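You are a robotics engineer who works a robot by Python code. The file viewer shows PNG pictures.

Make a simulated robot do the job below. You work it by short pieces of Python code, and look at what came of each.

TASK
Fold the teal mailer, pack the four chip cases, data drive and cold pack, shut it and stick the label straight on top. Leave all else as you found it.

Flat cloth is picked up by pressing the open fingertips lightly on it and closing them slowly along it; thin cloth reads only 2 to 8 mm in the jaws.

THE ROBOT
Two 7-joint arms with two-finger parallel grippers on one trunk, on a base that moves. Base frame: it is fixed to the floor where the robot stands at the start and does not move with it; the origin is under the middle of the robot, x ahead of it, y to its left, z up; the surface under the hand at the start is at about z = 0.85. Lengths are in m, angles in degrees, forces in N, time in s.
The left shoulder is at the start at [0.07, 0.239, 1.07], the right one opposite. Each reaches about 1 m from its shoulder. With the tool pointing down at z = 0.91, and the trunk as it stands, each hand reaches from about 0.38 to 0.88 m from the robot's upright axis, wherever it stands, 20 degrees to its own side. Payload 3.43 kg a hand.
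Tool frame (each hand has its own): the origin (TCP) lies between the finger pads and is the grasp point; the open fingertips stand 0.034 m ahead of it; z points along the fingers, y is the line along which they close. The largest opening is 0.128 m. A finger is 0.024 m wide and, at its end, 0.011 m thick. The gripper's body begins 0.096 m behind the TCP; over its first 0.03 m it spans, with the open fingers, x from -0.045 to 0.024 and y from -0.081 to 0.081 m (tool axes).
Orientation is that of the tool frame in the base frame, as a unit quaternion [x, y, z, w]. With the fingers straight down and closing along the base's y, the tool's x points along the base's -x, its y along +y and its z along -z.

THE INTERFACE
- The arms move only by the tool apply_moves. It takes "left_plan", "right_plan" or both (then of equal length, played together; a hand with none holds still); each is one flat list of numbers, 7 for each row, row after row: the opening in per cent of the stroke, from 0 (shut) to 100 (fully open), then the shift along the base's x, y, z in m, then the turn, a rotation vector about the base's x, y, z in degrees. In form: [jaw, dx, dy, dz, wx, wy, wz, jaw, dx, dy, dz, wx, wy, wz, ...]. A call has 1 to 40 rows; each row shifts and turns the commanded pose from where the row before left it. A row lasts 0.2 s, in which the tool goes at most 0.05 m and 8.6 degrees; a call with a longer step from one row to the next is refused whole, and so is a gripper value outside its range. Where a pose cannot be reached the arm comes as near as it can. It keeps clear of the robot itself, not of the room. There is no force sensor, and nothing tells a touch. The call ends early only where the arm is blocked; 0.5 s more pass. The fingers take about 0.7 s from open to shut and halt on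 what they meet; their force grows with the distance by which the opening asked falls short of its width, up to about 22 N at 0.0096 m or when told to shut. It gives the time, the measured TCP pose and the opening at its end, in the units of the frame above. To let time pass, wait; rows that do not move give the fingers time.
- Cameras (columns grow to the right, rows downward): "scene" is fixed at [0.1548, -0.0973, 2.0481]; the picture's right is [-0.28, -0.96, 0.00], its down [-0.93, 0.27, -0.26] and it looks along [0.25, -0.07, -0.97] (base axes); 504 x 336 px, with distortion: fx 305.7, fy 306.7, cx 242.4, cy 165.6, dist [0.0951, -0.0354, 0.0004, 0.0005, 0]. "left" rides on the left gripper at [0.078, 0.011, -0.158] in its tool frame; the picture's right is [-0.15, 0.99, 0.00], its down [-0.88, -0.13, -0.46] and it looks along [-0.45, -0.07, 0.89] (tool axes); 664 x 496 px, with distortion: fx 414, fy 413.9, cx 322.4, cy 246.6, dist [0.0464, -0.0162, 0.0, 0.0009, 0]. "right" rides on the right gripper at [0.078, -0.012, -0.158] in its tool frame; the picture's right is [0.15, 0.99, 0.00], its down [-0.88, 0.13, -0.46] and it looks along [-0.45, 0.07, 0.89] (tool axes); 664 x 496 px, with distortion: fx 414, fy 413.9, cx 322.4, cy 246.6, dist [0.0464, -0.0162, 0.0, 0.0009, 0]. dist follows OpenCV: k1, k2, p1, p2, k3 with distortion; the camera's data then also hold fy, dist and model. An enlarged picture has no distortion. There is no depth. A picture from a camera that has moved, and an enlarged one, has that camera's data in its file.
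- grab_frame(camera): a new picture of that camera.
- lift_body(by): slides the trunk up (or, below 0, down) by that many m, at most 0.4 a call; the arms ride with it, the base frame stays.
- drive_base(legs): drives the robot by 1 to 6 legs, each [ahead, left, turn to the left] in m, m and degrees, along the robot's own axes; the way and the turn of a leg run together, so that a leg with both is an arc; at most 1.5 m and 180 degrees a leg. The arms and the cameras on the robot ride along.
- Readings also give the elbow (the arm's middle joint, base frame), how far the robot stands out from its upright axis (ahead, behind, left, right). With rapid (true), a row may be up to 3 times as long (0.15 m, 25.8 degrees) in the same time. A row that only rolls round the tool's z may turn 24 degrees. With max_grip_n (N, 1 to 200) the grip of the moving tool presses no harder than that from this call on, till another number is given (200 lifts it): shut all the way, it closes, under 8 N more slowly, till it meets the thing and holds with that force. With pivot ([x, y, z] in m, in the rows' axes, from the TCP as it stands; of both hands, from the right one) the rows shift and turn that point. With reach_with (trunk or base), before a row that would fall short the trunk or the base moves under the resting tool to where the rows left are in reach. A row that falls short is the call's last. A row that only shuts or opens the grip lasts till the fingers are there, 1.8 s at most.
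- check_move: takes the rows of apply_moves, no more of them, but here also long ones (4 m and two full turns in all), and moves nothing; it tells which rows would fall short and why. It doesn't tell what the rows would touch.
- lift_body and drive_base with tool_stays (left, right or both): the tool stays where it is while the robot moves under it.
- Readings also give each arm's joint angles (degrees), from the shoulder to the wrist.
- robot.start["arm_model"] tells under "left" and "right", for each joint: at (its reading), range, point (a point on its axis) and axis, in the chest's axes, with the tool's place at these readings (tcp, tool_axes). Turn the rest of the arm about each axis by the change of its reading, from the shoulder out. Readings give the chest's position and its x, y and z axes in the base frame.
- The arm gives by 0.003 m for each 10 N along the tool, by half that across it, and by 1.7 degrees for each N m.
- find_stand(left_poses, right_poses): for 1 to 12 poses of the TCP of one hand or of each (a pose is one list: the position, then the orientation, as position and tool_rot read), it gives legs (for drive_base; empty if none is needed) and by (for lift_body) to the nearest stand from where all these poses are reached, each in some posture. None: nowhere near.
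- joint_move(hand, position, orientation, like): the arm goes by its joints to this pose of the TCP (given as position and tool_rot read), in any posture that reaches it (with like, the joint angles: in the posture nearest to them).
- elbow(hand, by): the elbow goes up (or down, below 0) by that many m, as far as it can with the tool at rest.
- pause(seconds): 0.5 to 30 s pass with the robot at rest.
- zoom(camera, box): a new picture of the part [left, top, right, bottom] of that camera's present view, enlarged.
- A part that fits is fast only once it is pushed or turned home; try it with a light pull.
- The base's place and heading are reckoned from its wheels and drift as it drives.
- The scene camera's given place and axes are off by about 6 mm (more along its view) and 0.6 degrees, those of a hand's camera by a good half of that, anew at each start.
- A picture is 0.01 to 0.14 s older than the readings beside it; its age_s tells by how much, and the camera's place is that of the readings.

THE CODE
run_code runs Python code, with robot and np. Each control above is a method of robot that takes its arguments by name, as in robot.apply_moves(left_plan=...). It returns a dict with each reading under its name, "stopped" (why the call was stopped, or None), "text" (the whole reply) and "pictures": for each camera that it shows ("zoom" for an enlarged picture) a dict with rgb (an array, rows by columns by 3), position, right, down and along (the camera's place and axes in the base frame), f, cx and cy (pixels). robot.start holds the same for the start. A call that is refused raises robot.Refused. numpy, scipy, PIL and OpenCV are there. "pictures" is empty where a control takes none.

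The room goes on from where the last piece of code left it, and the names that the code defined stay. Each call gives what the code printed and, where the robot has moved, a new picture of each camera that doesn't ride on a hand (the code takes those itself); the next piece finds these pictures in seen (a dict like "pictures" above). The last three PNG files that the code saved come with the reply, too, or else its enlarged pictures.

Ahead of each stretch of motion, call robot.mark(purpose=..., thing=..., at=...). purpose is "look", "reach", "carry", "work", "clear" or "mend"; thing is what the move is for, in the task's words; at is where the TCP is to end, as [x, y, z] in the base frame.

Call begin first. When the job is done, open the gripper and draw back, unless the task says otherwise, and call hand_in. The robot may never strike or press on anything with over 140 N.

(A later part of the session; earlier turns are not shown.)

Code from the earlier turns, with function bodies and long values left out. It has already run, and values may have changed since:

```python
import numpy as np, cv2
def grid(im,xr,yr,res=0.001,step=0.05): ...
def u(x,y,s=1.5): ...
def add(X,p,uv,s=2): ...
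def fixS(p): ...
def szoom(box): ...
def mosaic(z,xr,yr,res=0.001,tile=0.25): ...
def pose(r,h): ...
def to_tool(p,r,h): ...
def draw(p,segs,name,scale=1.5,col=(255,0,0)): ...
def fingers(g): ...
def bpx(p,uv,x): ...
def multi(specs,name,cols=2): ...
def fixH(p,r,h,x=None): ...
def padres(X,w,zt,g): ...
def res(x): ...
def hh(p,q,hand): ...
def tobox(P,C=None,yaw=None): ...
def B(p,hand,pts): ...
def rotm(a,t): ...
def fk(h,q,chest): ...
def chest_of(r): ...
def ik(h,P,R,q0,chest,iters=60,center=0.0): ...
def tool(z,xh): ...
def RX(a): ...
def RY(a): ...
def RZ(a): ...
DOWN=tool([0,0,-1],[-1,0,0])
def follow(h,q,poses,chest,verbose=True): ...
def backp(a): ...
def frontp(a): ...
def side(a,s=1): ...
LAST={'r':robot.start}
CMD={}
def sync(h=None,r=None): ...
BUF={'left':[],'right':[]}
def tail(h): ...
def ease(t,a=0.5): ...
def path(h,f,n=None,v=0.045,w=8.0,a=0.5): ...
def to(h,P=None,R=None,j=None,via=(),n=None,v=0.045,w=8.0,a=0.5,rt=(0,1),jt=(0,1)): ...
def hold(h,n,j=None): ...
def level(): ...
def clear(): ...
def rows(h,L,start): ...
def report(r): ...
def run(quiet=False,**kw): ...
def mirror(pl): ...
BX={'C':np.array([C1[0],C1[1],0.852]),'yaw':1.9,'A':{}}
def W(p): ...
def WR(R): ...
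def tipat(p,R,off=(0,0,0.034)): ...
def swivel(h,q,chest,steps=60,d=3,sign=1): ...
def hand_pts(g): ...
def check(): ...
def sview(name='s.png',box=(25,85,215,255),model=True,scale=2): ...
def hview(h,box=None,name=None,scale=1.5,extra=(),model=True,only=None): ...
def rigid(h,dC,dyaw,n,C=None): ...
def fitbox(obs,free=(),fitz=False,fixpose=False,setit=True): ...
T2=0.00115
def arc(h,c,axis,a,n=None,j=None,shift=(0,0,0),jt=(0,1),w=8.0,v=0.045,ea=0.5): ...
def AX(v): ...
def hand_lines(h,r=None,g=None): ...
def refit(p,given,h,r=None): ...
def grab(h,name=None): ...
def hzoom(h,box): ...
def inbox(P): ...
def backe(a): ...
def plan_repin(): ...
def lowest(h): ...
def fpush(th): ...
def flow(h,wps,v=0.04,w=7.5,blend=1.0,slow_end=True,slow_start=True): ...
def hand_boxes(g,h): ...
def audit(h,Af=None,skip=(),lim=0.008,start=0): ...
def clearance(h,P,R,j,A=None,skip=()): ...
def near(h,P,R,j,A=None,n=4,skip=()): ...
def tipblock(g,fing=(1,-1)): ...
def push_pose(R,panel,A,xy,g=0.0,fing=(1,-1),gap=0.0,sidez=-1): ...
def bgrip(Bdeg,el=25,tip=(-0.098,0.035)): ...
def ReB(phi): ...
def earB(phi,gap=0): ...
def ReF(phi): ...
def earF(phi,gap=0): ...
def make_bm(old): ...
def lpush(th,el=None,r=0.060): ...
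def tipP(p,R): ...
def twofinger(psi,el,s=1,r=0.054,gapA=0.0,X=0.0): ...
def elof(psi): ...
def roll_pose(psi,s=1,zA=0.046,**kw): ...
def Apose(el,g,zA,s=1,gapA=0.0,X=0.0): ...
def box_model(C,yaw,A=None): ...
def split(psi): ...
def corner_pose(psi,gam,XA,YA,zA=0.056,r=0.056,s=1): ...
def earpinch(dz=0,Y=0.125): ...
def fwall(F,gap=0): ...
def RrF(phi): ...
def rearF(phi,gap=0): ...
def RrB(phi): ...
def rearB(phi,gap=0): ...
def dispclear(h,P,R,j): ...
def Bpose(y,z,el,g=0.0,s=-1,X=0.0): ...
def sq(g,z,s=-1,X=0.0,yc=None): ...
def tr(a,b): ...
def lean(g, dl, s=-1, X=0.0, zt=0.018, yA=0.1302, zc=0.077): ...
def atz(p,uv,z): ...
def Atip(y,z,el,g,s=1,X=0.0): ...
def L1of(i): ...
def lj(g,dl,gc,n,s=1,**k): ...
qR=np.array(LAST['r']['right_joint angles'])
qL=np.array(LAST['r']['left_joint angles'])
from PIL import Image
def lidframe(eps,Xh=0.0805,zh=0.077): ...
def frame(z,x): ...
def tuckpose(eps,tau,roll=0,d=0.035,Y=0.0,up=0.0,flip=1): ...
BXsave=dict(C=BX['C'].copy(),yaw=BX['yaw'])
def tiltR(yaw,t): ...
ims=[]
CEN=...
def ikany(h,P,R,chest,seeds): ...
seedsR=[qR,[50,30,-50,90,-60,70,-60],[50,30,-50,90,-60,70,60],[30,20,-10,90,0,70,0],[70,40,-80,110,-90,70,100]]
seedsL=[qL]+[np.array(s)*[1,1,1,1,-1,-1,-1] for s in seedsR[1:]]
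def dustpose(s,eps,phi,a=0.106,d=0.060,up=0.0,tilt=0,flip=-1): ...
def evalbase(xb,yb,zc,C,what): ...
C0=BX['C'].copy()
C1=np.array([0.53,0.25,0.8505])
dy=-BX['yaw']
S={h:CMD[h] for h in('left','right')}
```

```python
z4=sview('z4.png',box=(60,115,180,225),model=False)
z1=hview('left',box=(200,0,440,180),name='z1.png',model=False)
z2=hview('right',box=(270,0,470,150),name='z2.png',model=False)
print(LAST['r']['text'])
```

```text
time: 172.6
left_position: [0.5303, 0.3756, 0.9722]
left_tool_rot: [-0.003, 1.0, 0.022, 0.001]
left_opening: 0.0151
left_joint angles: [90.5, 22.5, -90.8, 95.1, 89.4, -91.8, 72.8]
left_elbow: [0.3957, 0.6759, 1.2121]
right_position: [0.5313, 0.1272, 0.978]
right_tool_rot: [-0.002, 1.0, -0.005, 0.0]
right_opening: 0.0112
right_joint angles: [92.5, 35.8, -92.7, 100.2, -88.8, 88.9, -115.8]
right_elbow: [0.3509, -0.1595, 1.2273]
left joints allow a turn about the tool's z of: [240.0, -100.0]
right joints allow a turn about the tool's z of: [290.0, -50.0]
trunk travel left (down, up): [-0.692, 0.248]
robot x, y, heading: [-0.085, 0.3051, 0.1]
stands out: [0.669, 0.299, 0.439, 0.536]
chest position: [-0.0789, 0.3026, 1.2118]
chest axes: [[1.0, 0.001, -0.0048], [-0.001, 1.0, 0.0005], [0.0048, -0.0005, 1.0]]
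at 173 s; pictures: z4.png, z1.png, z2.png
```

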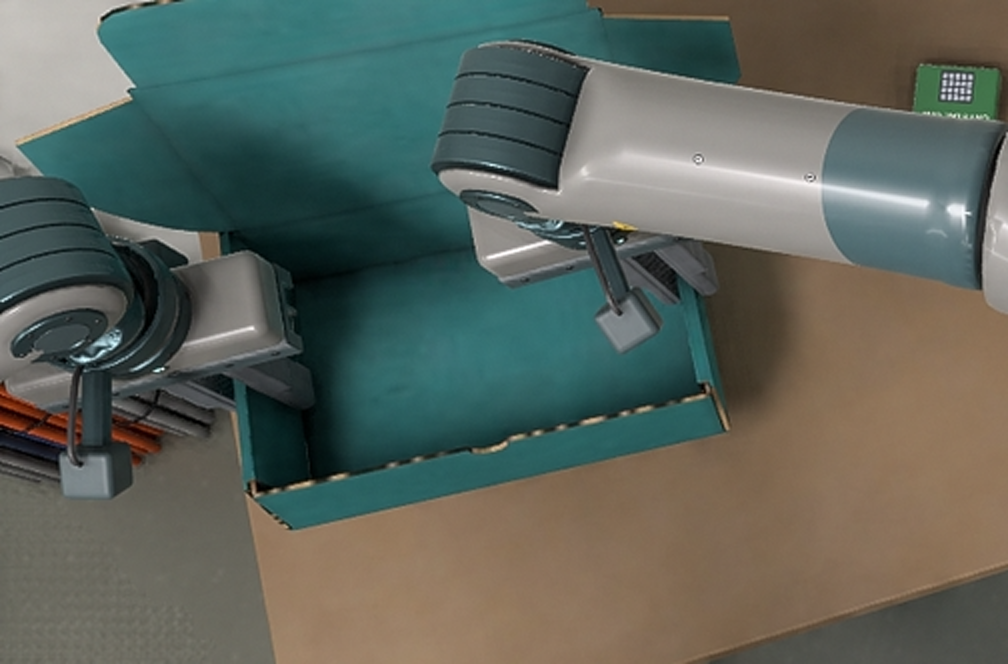

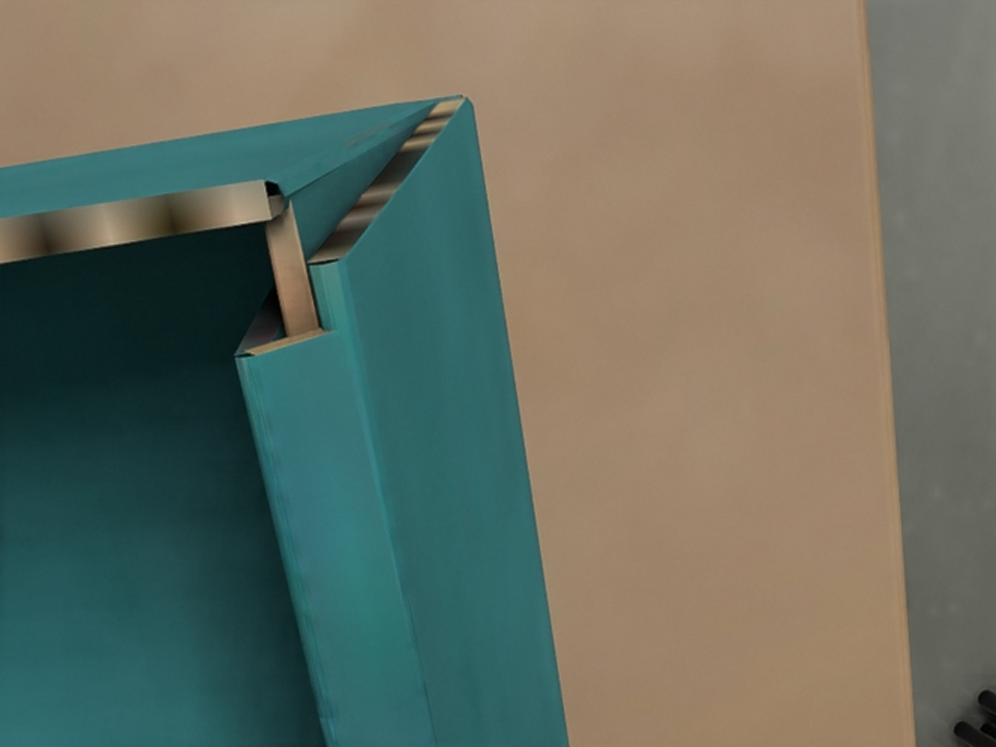

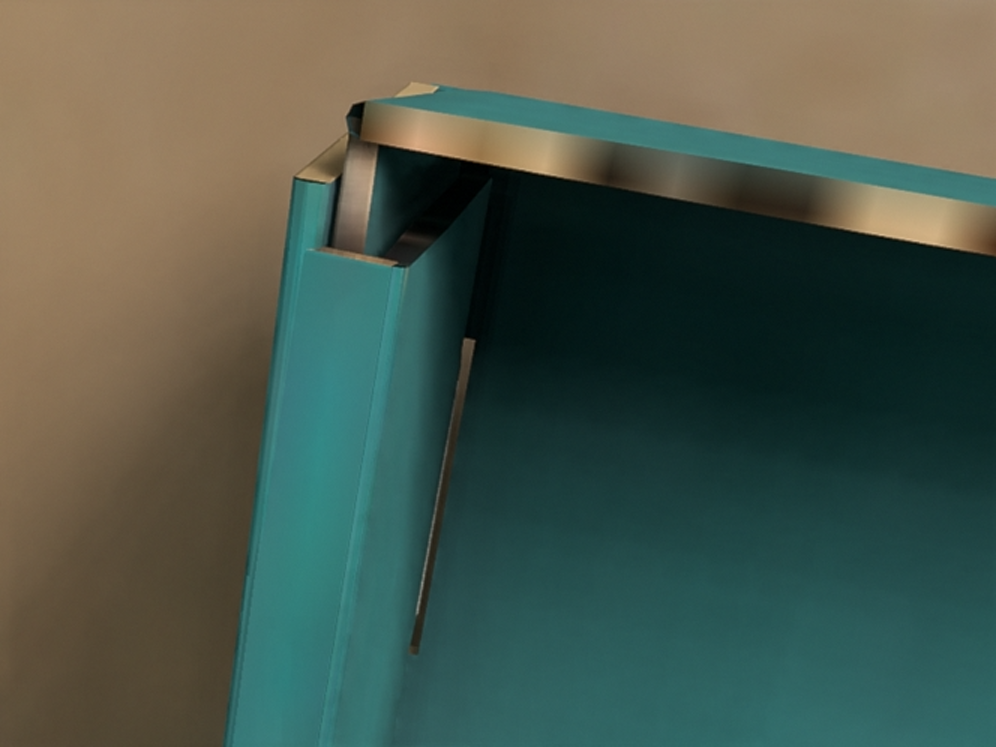

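```python
obs=[(z4,u(256,494,2),'F',(-0.157,0.126)),(z4,u(707,394,2),'F',(-0.157,-0.126)),(z4,u(291,529,2),'base',(-0.084,0.129)),(z4,u(728,432,2),'base',(-0.084,-0.129)),(z4,u(19,143,2),'dL',(0.289,0.1845)),(z4,u(730,18,2),'dR',(0.289,-0.1845)),(z4,u(132,92,2),'lid',(0.319,0.118)),(z4,u(600,12,2),'lid',(0.319,-0.118)),
(z1,u(468,99),'base',(-0.084,0.129)),(z1,u(268,200),'F',(-0.157,0.1235)),(z1,u(330,262),'L1',(-0.083,0.2045)),(z2,u(365,120),'F',(-0.157,-0.1235)),(z2,u(418,85),'base',(-0.084,-0.129)),(z2,u(475,341),'base',(-0.060,-0.1197,T2)),(z2,u(418,654),'base',(-0.0264,-0.1197,T2)),(z2,u(312,182),'R1',(-0.083,-0.2045))]
BXg=dict(C=BX['C'].copy(),yaw=BX['yaw'],A=dict(BX['A']))
BX['C']=BX['C']+[0,0,0.04]
c,y,a=fitbox(obs,free=('rx','ry','F','lid'),fitz=True,setit=True)
M=box_model(c,y,a); print(np.round(M['base'],4)); print(np.round(M['L2'],4)); print(np.round(M['R2'],4))
draw(z4,list(M.values()),'z4.png',2)
for h in('left','right'):
    P,R=pose(LAST['r'],h); T=box_model.T['base']; print(h,'tip in box',np.round(T[:3,:3].T@(P+R.apply([0,0,0.034])-T[:3,3]),4))
```

```text
C [0.5293 0.2599 0.9033] yaw -0.48 {'rx': 8.8, 'ry': 7.6, 'F': 86.5, 'lid': -0.3} res mm [-0.9 -0.9  1.5  0.   1.5 -0.4  0.6 -0.1 -0.8 -0.1  0.5  1.1 -0.1 -0.6  0.5 -0.2  1.4 -2.  -0.  -0.6  2.2  0.   1.4  0.2  0.6 -1.  -0.8  1.1 -0.8
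  0.8 -1.8  0.4]
[[0.4469 0.1324 0.8945]
 [0.449  0.3854 0.9337]
 [0.6116 0.3874 0.9122]
 [0.6095 0.1344 0.8729]
 [0.4469 0.1324 0.8945]]
[[0.4624 0.3734 1.0105]
 [0.4623 0.3689 1.0098]
 [0.619  0.3709 0.9891]
 [0.619  0.3753 0.9898]
 [0.4624 0.3734 1.0105]]
[[0.4603 0.1204 0.9713]
 [0.4603 0.1249 0.972 ]
 [0.6169 0.1268 0.9512]
 [0.6169 0.1223 0.9505]
 [0.4603 0.1204 0.9713]]
left tip in box [-0.0021  0.1211  0.0164]
right tip in box [-0.0049 -0.1252  0.0605]
at 173 s; pictures: z4.png
```

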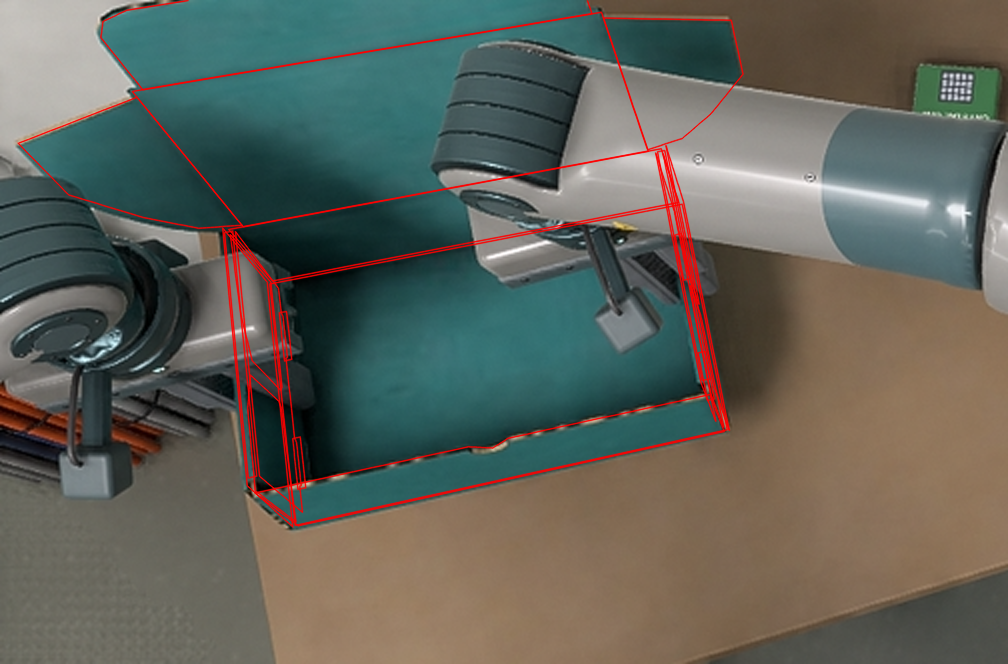

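```python
BX.update(C=np.array([0.53,0.25,0.8505]),yaw=0.0); BX['A'].update(rx=0,ry=0)
clear()
Rq=RY(-7.3)*DOWN
to('left',tipat(W([-0.002,0.1257,0.0155]),Rq),Rq,0,n=6)
to('right',tipat(W([-0.005,-0.1257,0.0585]),Rq),Rq,0,n=6)
assert check()
robot.mark(purpose="mend",thing="teal mailer",at=[float(v) for v in BUF['right'][-1][0]])
r=run()
z4=sview('z4.png',box=(60,115,180,225))
```

```text
6 rows; every row is in reach
left pos [0.5235 0.3762 0.9007] err mm [-0.2  0.5  1. ] rot err [ 0.1 -0.2  0.2] open 0.0084 q [84.0, 25.1, -93.8, 102.0, 75.8, -83.4, 78.3] elb [0.3848, 0.6942, 1.1716]
right pos [0.5209 0.1252 0.9456] err mm [0.2 0.9 2.9] rot err [-0.1  0.1 -0. ] open 0.009 q [90.1, 38.6, -95.1, 108.2, -98.6, 82.7, -109.5] elb [0.3402, -0.1762, 1.2106]
t 174.3 stopped None
at 174 s; pictures: scene, z4.png
```

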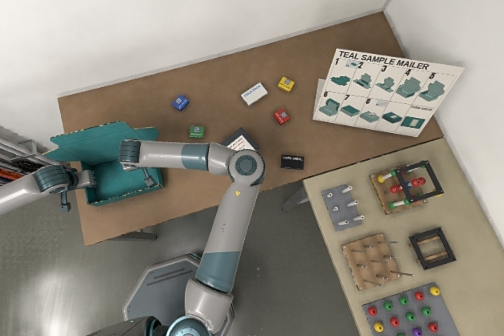

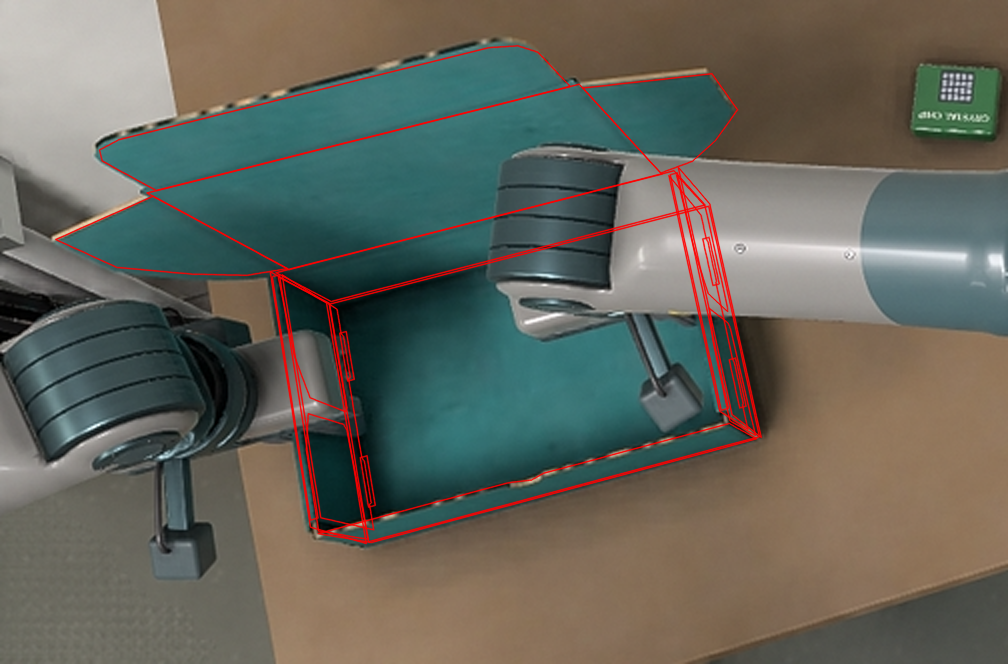

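```python
clear()
for h in('left','right'): hold(h,1,j=0.04/0.00128)
robot.mark(purpose="clear",thing="teal mailer: side walls",at=[float(v) for v in CMD['right'][0]])
r=run()
assert r['left_opening']>0.035 and r['right_opening']>0.035
for h,s in(('left',1),('right',-1)):
    to(h,W([0,s*0.121,0.096+0.034]),DOWN,None,via=[W([-0.004,s*0.1257,0.085+0.034])],n=4)
assert check()
robot.mark(purpose="reach",thing="teal mailer: tops of the inner walls",at=[float(v) for v in BUF['right'][-1][0]])
r=run()
za=sview('z4.png',box=(80,150,125,206),model=False)
pl=hview('left',name='l.png',extra=hand_lines('left'),only=('L2','R2','F','B'))
pr=hview('right',name='r.png',extra=hand_lines('right'),only=('L2','R2','F','B'))
```

```text
left pos [0.5237 0.3752 0.8998] err mm [ 0.  -0.5  0.1] rot err [ 0.1 -0.2  0.1] open 0.0401 q [84.0, 25.0, -93.8, 102.1, 75.8, -83.4, 78.4] elb [0.3839, 0.6925, 1.1672]
right pos [0.5209 0.1244 0.9438] err mm [0.2 0.1 1.1] rot err [0.  0.1 0. ] open 0.04 q [90.0, 38.7, -95.2, 108.3, -98.7, 82.6, -109.5] elb [0.3377, -0.1789, 1.2116]
t 175.5 stopped None
4 rows; every row is in reach
left pos [0.5312 0.3722 0.9808] err mm [1.2 1.2 0.3] rot err [-0.2  0.   0.1] open 0.0401 q [90.6, 23.4, -89.4, 95.6, 90.5, -90.3, 72.3] elb [0.3905, 0.6837, 1.2155]
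right pos [0.5311 0.1276 0.9842] err mm [ 1.1 -1.4  3.7] rot err [0.2 0.  0.1] open 0.04 q [93.1, 36.1, -92.5, 100.3, -87.8, 88.5, -115.8] elb [0.3502, -0.1623, 1.2283]
t 177.2 stopped None
at 177 s; pictures: scene, z4.png, l.png, r.png
```

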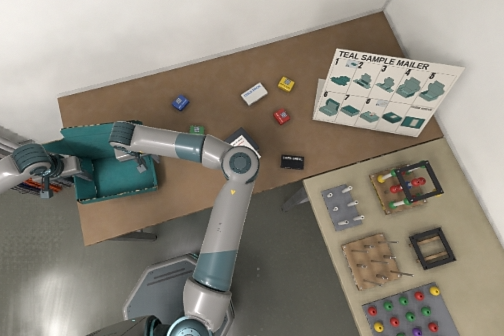

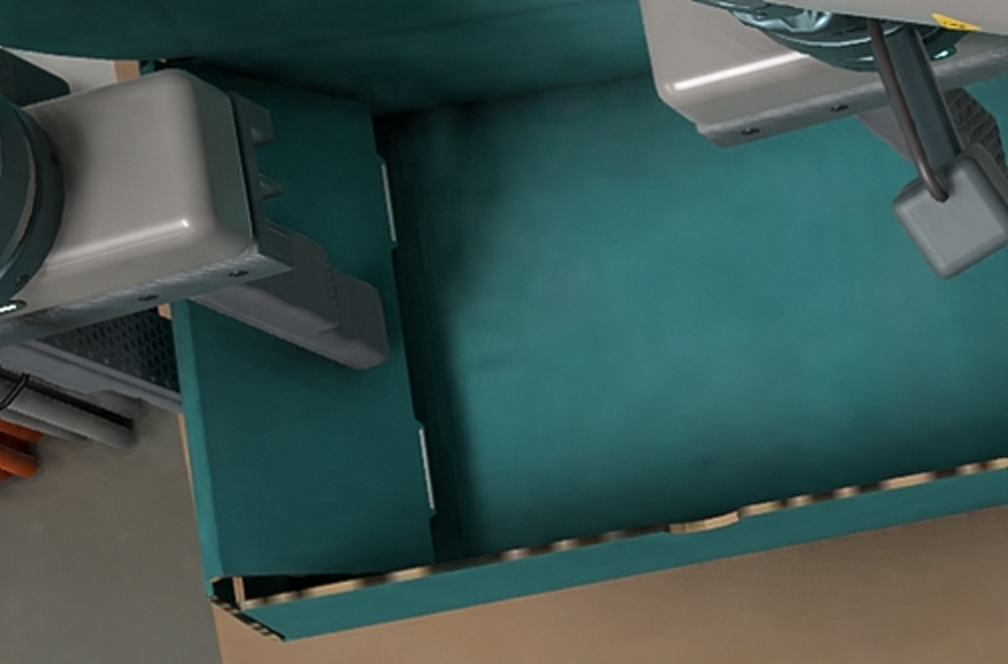

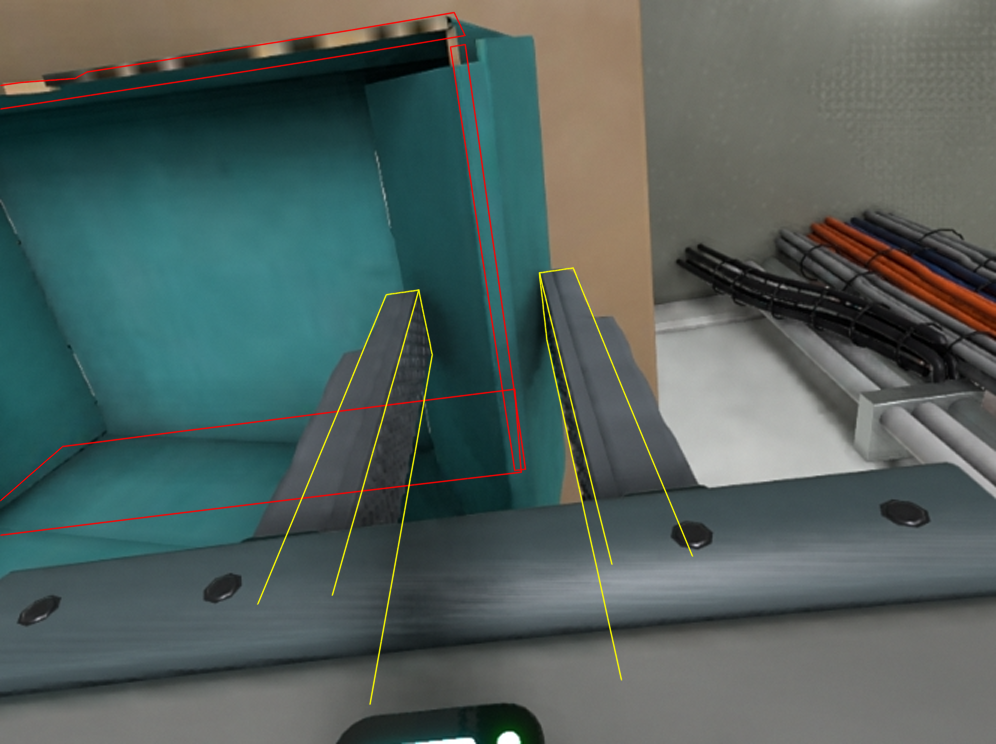

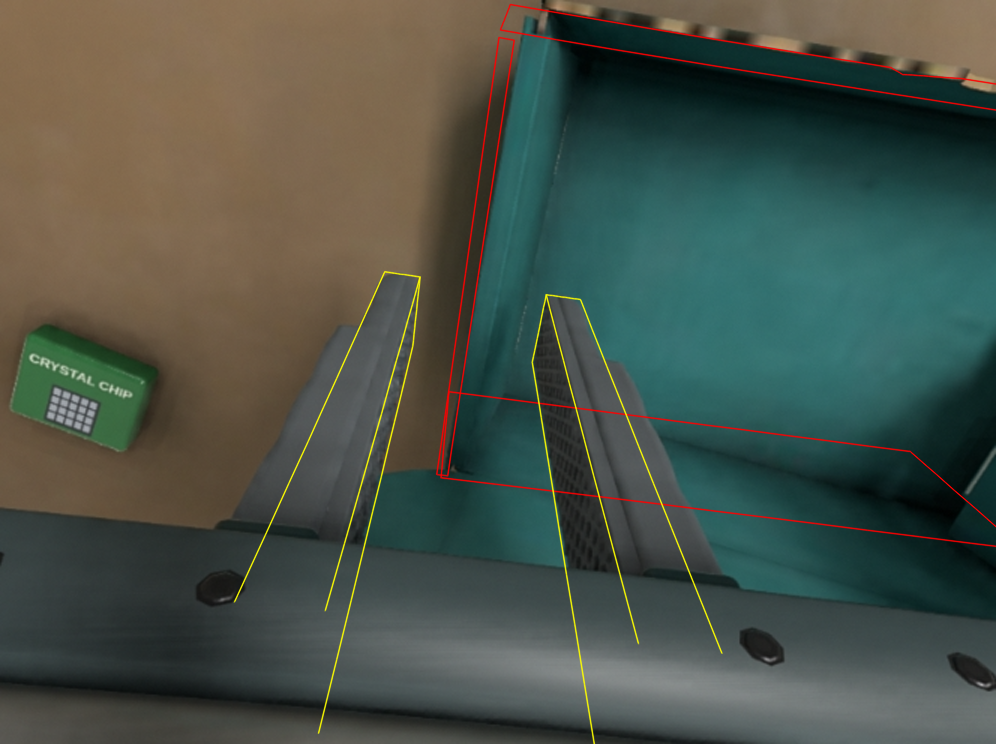

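```python
z4=sview('z4.png',box=(60,115,180,225),model=False)
z1=hview('left',box=(200,0,440,180),name='z1.png',model=False)
z2=hview('left',box=(0,110,120,300),name='z2.png',model=False)
```

```text
at 177 s; pictures: z4.png, z1.png, z2.png
```

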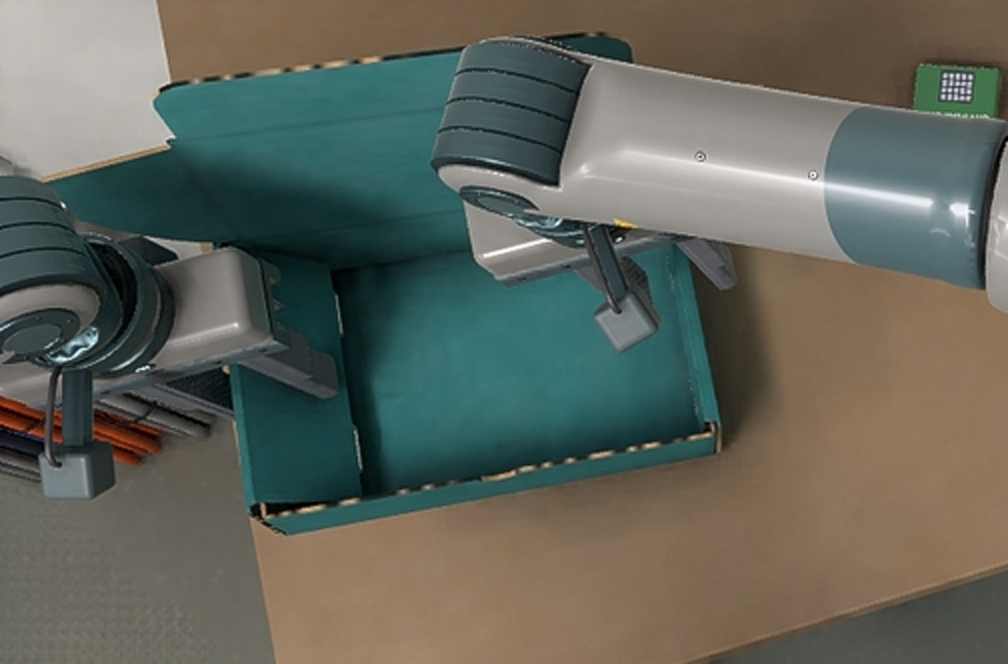

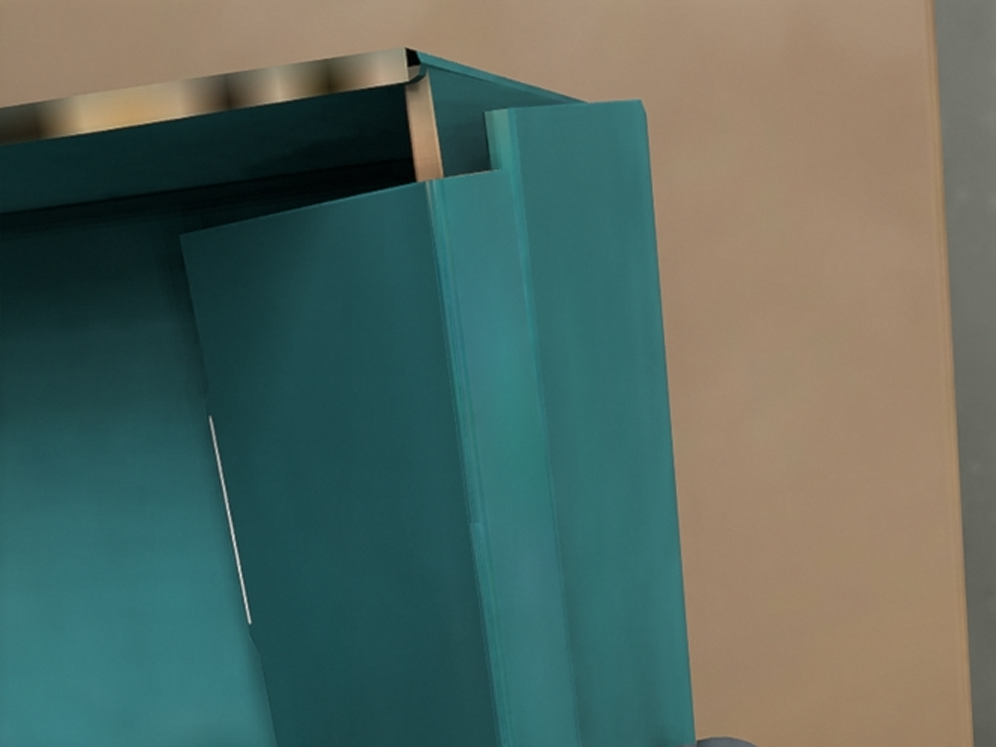

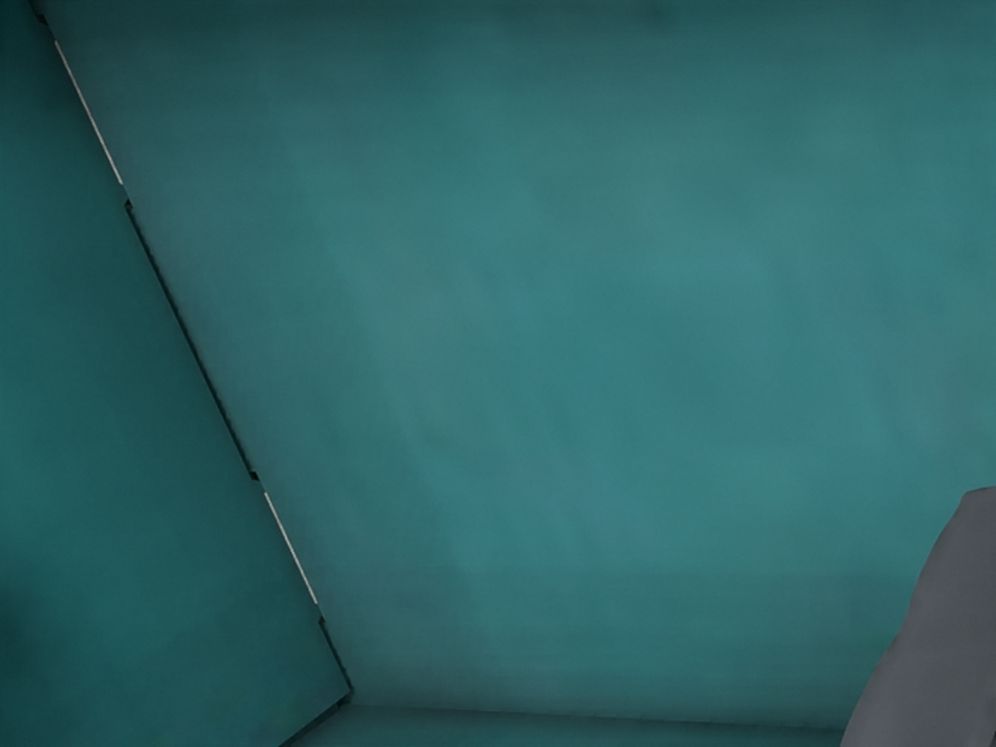

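```python
obs=[(z4,u(262,516,2),'F',(-0.157,0.126)),(z4,u(714,434,2),'F',(-0.157,-0.126)),(z4,u(284,534,2),'base',(-0.084,0.129)),(z4,u(722,451,2),'base',(-0.084,-0.129)),(z4,u(172,143,2),'lid',(0.319,0.118)),
(z1,u(408,66),'F',(-0.157,0.1235)),(z1,u(497,110),'L1',(-0.083,0.2045)),(z1,u(643,101),'base',(-0.083,0.130)),(z1,u(181,236),'L3',(-0.075,0.2835)),(z1,u(211,417),'L3',(-0.056,0.285,-T2)),(z1,u(250,624),'L3',(-0.030,0.285,-T2)),
(z2,u(56,42),'base',(-0.056,-0.1205,T2)),(z2,u(122,184),'base',(-0.030,-0.1205,T2)),(z2,u(266,493),'base',(0.030,-0.1205,T2)),(z2,u(316,603),'base',(0.056,-0.1205,T2))]
BX['C']=np.array([0.53,0.255,0.885]); BX['A'].update(rx=15,L2=70,L3=85)
c,y,a=fitbox(obs,free=('rx','ry','F','L1','L3'),fitz=True,setit=True)
M=box_model(c,y,a); print(np.round(M['base'],4)); print(np.round(M['R2'],4))
draw(z4,list(M.values()),'z4.png',2)
T=box_model.T['base']
for h in('left','right'):
    P,R=pose(LAST['r'],h)
    for f in(1,-1): print(h,f,'tip in box',np.round(T[:3,:3].T@(P+R.apply([0,f*0.02,0.034])-T[:3,3]),4))
    print(near(h,P,R,0.04/0.00128,n=6))
```

```text
C [0.5321 0.2731 0.8808] yaw -1.39 {'rx': 14.3, 'ry': -0.8, 'F': 86.8, 'L1': 88.6, 'L3': 72.0} res mm [ 1.9 -0.9  0.  -1.1  2.  -0.5 -2.6  1.1 -0.8 -1.7 -0.3 -1.4 -0.  -1.   1.9  0.2  0.9  0.6 -0.6 -0.8 -0.6 -0.4  0.8 -0.7  0.8  0.8 -1.2 -0.8 -0.8
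  0.7]
[[0.4471 0.1514 0.848 ]
 [0.4531 0.3994 0.9112]
 [0.6171 0.3948 0.9135]
 [0.611  0.1468 0.8504]
 [0.4471 0.1514 0.848 ]]
[[0.4485 0.1319 0.9244]
 [0.4486 0.1363 0.9255]
 [0.6065 0.1319 0.9278]
 [0.6064 0.1275 0.9267]
 [0.4485 0.1319 0.9244]]
left 1 tip in box [-0.0033  0.1315  0.0346]
left -1 tip in box [-0.0021  0.0928  0.0446]
[(0.3, ('L1', 'finger+1')), (1.8, ('L3', 'finger-1')), (4.0, ('FL', 'finger+1')), (4.3, ('BL', 'finger+1')), (10.7, ('L2', 'finger+1')), (16.3, ('L3', 'finger+1'))]
right 1 tip in box [ 0.0035 -0.1043  0.0983]
right -1 tip in box [ 0.0047 -0.1431  0.108 ]
[(19.1, ('tuck', 'wrist')), (24.2, ('tuck', 'body')), (26.1, ('lid', 'body')), (26.1, ('R2', 'finger+1')), (26.2, ('R3', 'finger+1')), (26.4, ('dR', 'body'))]
at 177 s; pictures: z4.png
```

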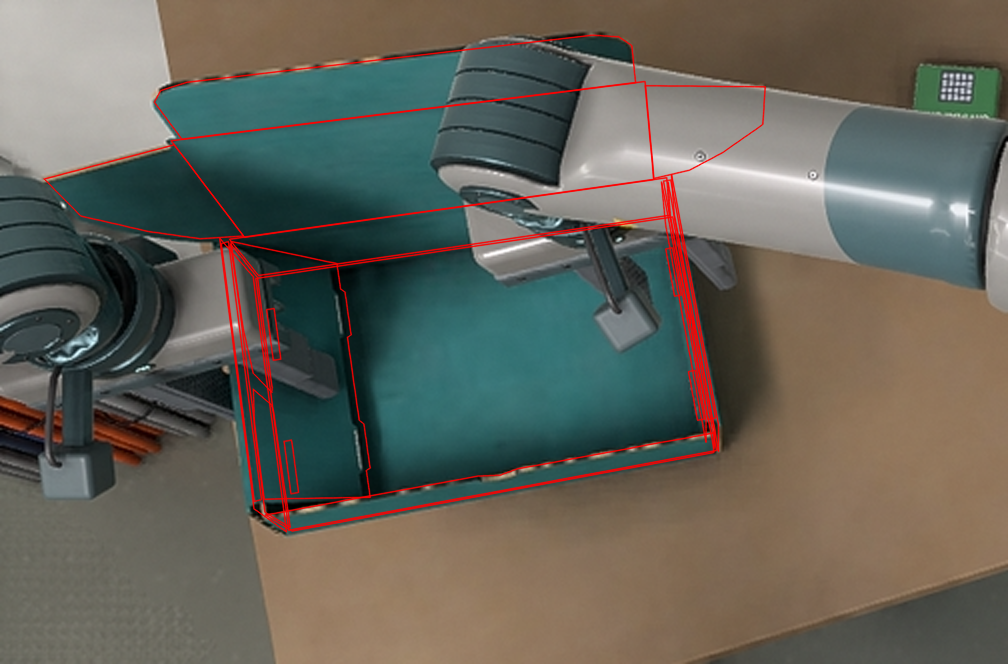

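```python
edge=(M['base'][0]+M['base'][3])/2; yawn=float(y)
Cn=np.array([edge[0],edge[1],0.8505])+RZ(yawn).apply([0,0.128,0]); print(Cn)
BX.update(C=Cn,yaw=yawn); BX['A'].update(rx=0,ry=0,L1=90,L2=75,L3=72)
clear()
Pq,Rq,jq=lean(0.040,2,s=1,zt=0.033)
P0=CMD['left'][0]
to('left',Pq,Rq,jq,via=[(P0+Pq)/2+[0,0.004,0.002]],n=5)
to('right',W([0,-0.1175,0.092+0.034]),WR(DOWN),0,n=5)
assert check()
robot.mark(purpose="mend",thing="teal mailer: left inner wall tabs",at=[float(v) for v in Pq])
r=run()
z4=sview('z4.png',box=(60,115,180,225))
pl=hview('left',name='l.png',extra=hand_lines('left'),only=('L1','L2','R2','F','B'))
pr=hview('right',name='r.png',extra=hand_lines('right'),only=('L2','R2','F','B'))
```

```text
[0.5322 0.2771 0.8505]
5 rows; every row is in reach
left pos [0.5369 0.389  0.9164] err mm [ 2.   1.4 -0.4] rot err [-0.2 -0.2  0. ] open 0.0402 q [85.6, 24.0, -92.5, 94.4, 84.6, -87.4, 69.3] elb [0.3871, 0.6889, 1.1813]
right pos [0.5309 0.1602 0.9774] err mm [1.6 0.6 0.9] rot err [ 0.2  0.2 -0.1] open 0.0001 q [92.5, 32.3, -93.1, 99.3, -88.1, 87.7, -111.7] elb [0.3653, -0.1367, 1.2299]
t 178.7 stopped None
at 179 s; pictures: scene, z4.png, l.png, r.png
```

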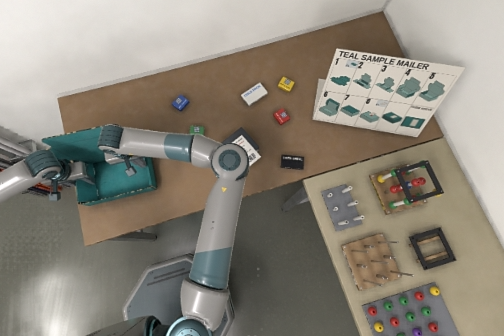

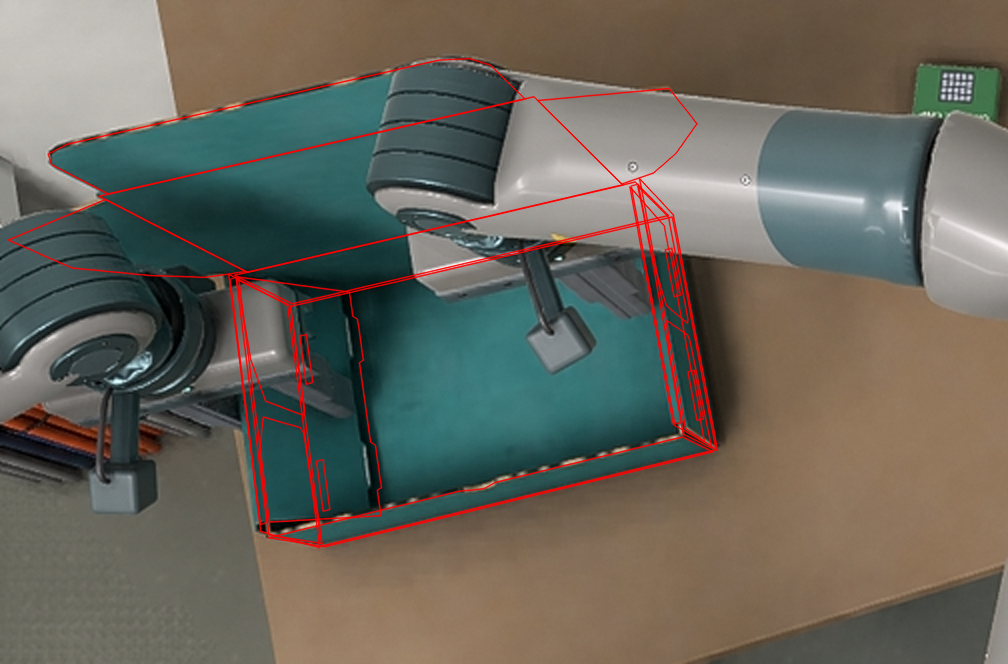

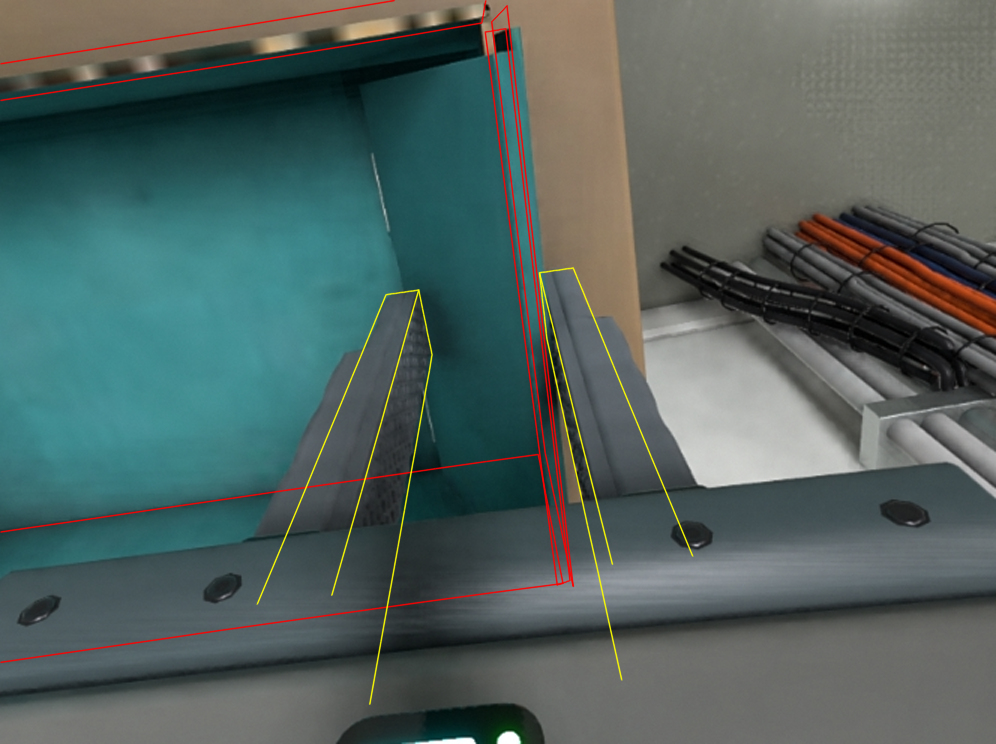

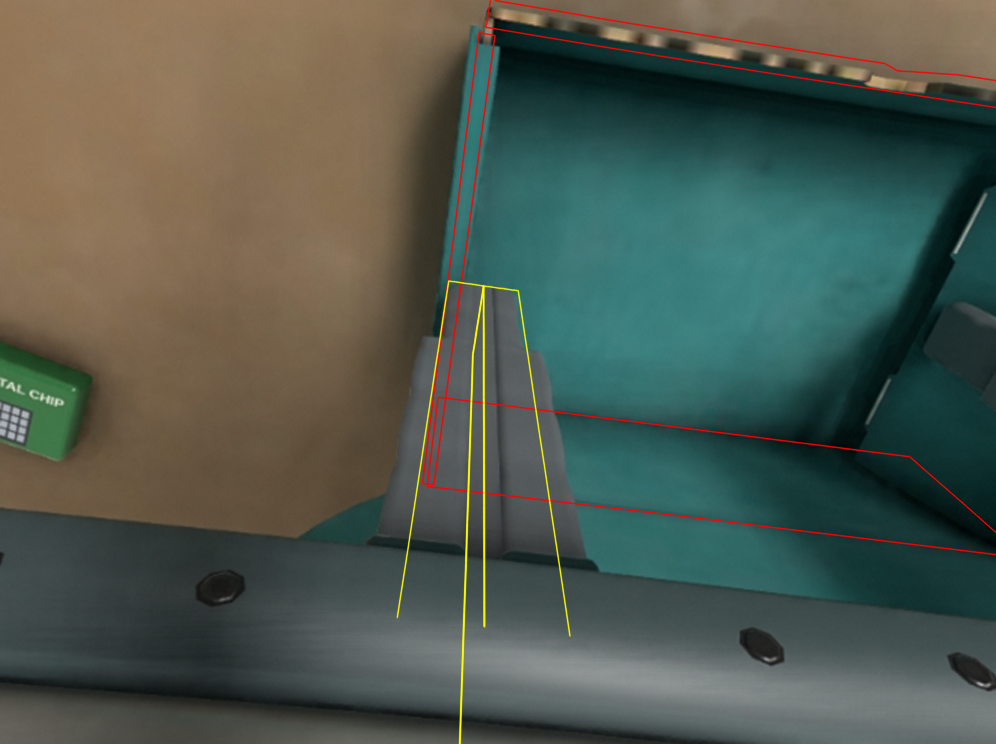

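```python
clear()
BX['C']=BX['C']+[0.001,0.0,0]
flow('right',[(W([0,-0.1185,0.082+0.034]),None,0,1.5),(W([0,-0.1185,0.0735+0.034]),None,0,2.5)],blend=0.6)
hold('left',2)
wq=[lj(0.043,8,0.043,2,zt=0.022,yA=0.1295),lj(0.037,8,0.026,1.5,zt=0.019,yA=0.1295),lj(0.031,7.5,0.0,1.5,zt=0.019),lj(0.022,5,0,2,zt=0.020),lj(0.014,2.5,0,2,zt=0.021),lj(0.009,0,0,2,zt=0.022)]
flow('left',wq,blend=0.6); hold('left',1)
assert check()
robot.mark(purpose="work",thing="teal mailer: inner wall tabs",at=[float(v) for v in BUF['left'][-1][0]])
r=run()
z3=sview('z3.png',box=(76,184,104,206),model=False)
z2=hview('left',box=(220,0,420,150),name='z2.png',model=False)
z1=hview('right',box=(240,0,440,200),name='z1.png',model=False)
```

```text
15 rows; every row is in reach
left pos [0.5348 0.401  0.9038] err mm [-1.4 -1.7 -2.7] rot err [ 0.6 -0.1  0. ] open 0.0087 q [84.2, 26.0, -92.2, 95.3, 83.9, -86.1, 68.2] elb [0.3805, 0.6997, 1.1736]
right pos [0.532  0.1617 0.9606] err mm [1.7 3.1 2.6] rot err [1.  0.2 0.1] open 0.0001 q [91.0, 32.4, -93.5, 99.1, -89.3, 86.2, -112.0] elb [0.3614, -0.136, 1.2171]
t 181.8 stopped None
at 182 s; pictures: scene, z3.png, z2.png, z1.png
```

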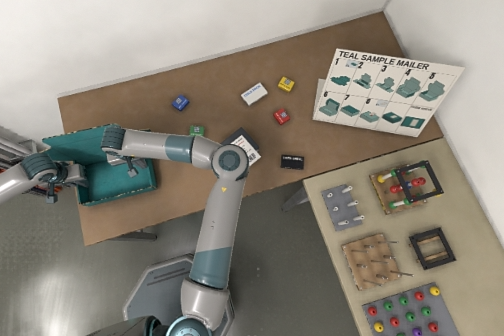

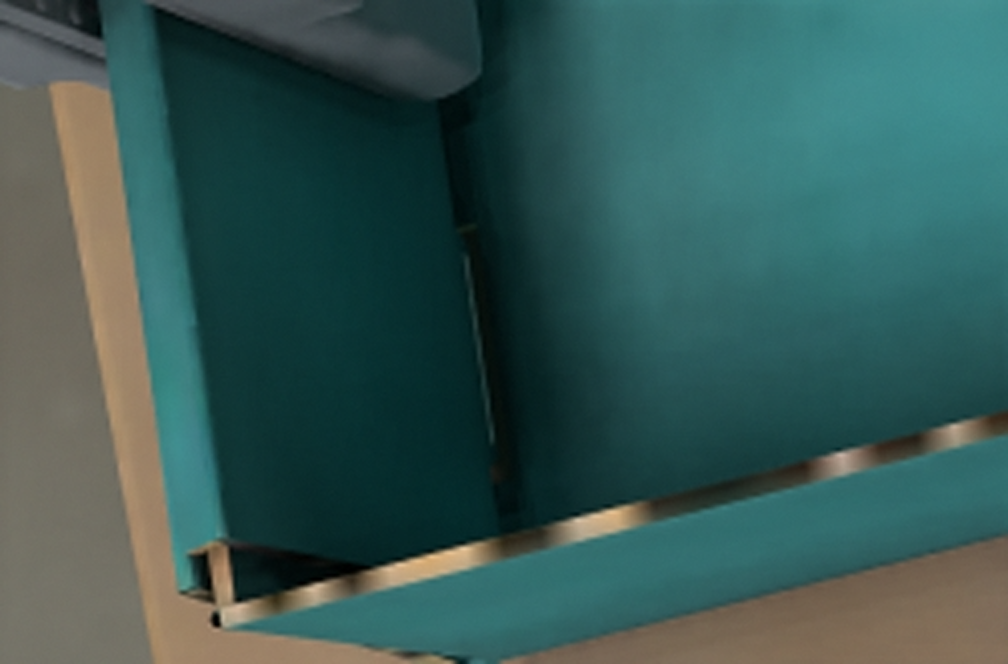

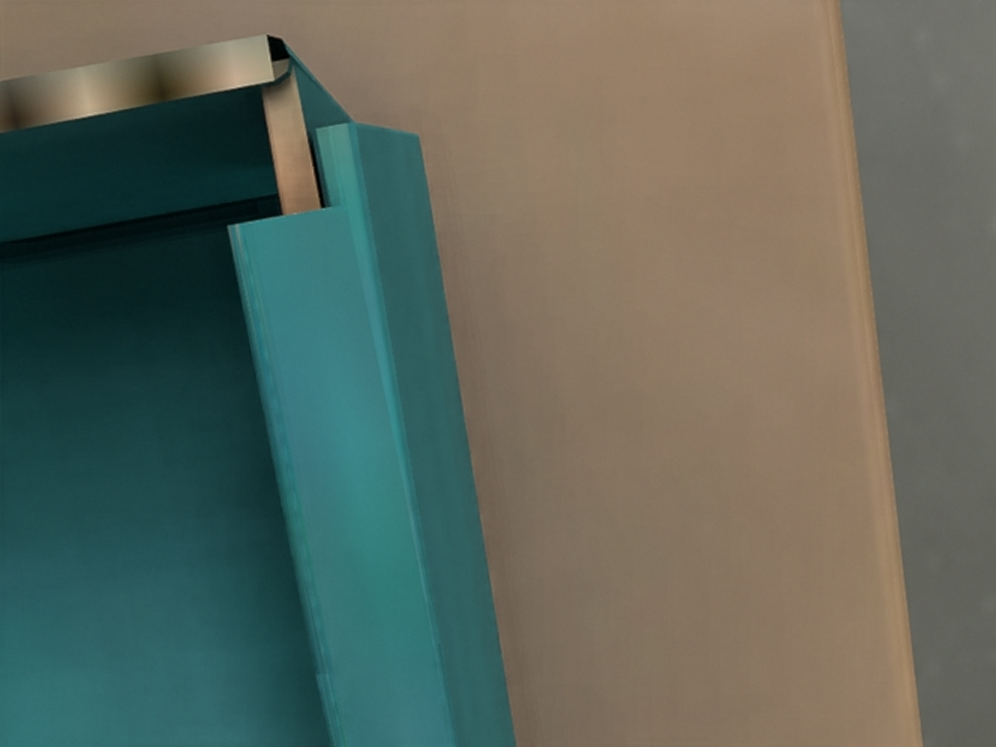

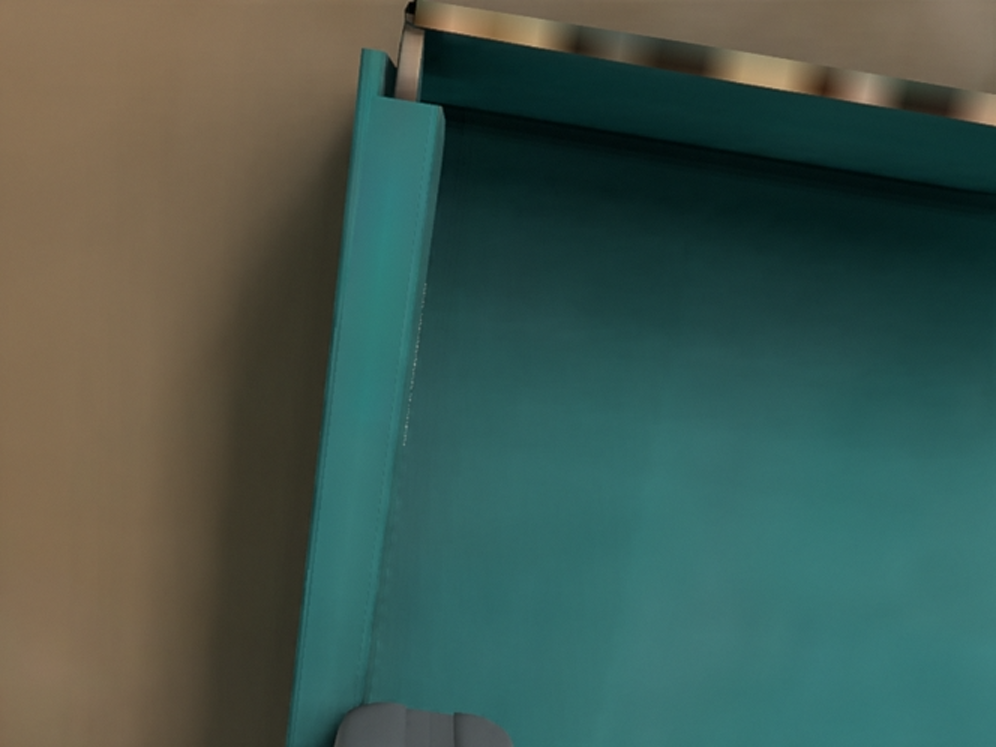

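```python
for nm,p,uv,z in [('R strip in f',z1,(440,107),0.079),('R strip in b',z1,(365,700),0.079),('R outer f',z1,(362,50),0.078),('R outer b',z1,(293,700),0.078),('R ear out',z1,(399,70),0.074),('R ear in',z1,(422,70),0.074),('R F corner',z1,(416,12),0.076),
  ('L strip in f',z2,(229,226),0.080),('L strip in b',z2,(325,740),0.080),('L outer f',z2,(352,123),0.078),('L base f',z2,(418,134),0.0),('L ear in',z2,(272,150),0.074),('L ear out',z2,(310,150),0.074)]:
    print(nm,np.round(atz(p,u(*uv),z),4))
for h in('left','right'):
    P,R=pose(LAST['r'],h); print(h,np.round(inbox(P+R.apply([0,0,0.034])),4), np.round(inbox(CMD[h][0]+CMD[h][1].apply([0,0,0.034])),4))
```

```text
R strip in f [-0.0762 -0.1237  0.079 ]
R strip in b [-0.0115 -0.123   0.079 ]
R outer f [-0.0801 -0.1324  0.078 ]
R outer b [-0.0099 -0.1317  0.078 ]
R ear out [-0.079  -0.1284  0.074 ]
R ear in [-0.0794 -0.126   0.074 ]
R F corner [-0.0844 -0.1274  0.076 ]
L strip in f [-0.0785  0.1187  0.08  ]
L strip in b [-0.0479  0.1186  0.08  ]
L outer f [-0.0827  0.1266  0.078 ]
L base f [-0.0829  0.1281  0.    ]
L ear in [-0.0821  0.1214  0.074 ]
L ear out [-0.0817  0.1236  0.074 ]
left [-0.0013  0.1243  0.0193] [0.     0.1257 0.022 ]
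right [ 0.0015 -0.1148  0.0761] [-0.     -0.1185  0.0735]
at 182 s; pictures: none, as the robot has not moved
```

```python
clear()
BX['C']=BX['C']+[0,-0.0022,0]
flow('right',[(W([0,-0.1165,0.085+0.034]),None,0,1.5),(W([0,-0.1232,0.086+0.034]),None,0,1.5),(W([0,-0.1232,0.0725+0.034]),None,0,3)],blend=0.5); hold('right',2)
hold('left',2)
flow('left',[(W([0,0.1257,0.005+0.034]),None,0,5)],blend=0.5)
assert check()
robot.mark(purpose="work",thing="teal mailer: inner walls, press down",at=[float(v) for v in BUF['left'][-1][0]])
r=run()
z3=sview('z3.png',box=(76,184,104,206),model=False)
z2=hview('left',box=(220,0,420,150),name='z2.png',model=False)
z1=hview('right',box=(240,0,440,200),name='z1.png',model=False)
for h in('left','right'):
    P,R=pose(LAST['r'],h); print(h,np.round(inbox(P+R.apply([0,0,0.034])),4), np.round(inbox(CMD[h][0]+CMD[h][1].apply([0,0,0.034])),4))
```

```text
9 rows; every row is in reach
left pos [0.5359 0.3959 0.9012] err mm [-0.3 -4.6 11.7] rot err [-0.1 -0.1 -0.3] open 0.0087 q [83.5, 25.4, -92.0, 94.1, 83.5, -85.4, 67.3] elb [0.3814, 0.6978, 1.1683]
right pos [0.5298 0.1555 0.962 ] err mm [-0.4  3.8  5. ] rot err [1.3 0.1 0.2] open 0.0001 q [90.6, 33.1, -93.3, 99.1, -89.5, 85.9, -112.7] elb [0.365, -0.1427, 1.2172]
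t 183.6 stopped None
left [-0.0002  0.121   0.0167] [0.     0.1257 0.005 ]
right [-0.0006 -0.1187  0.0775] [-0.     -0.1232  0.0725]
at 184 s; pictures: scene, z3.png, z2.png, z1.png
```

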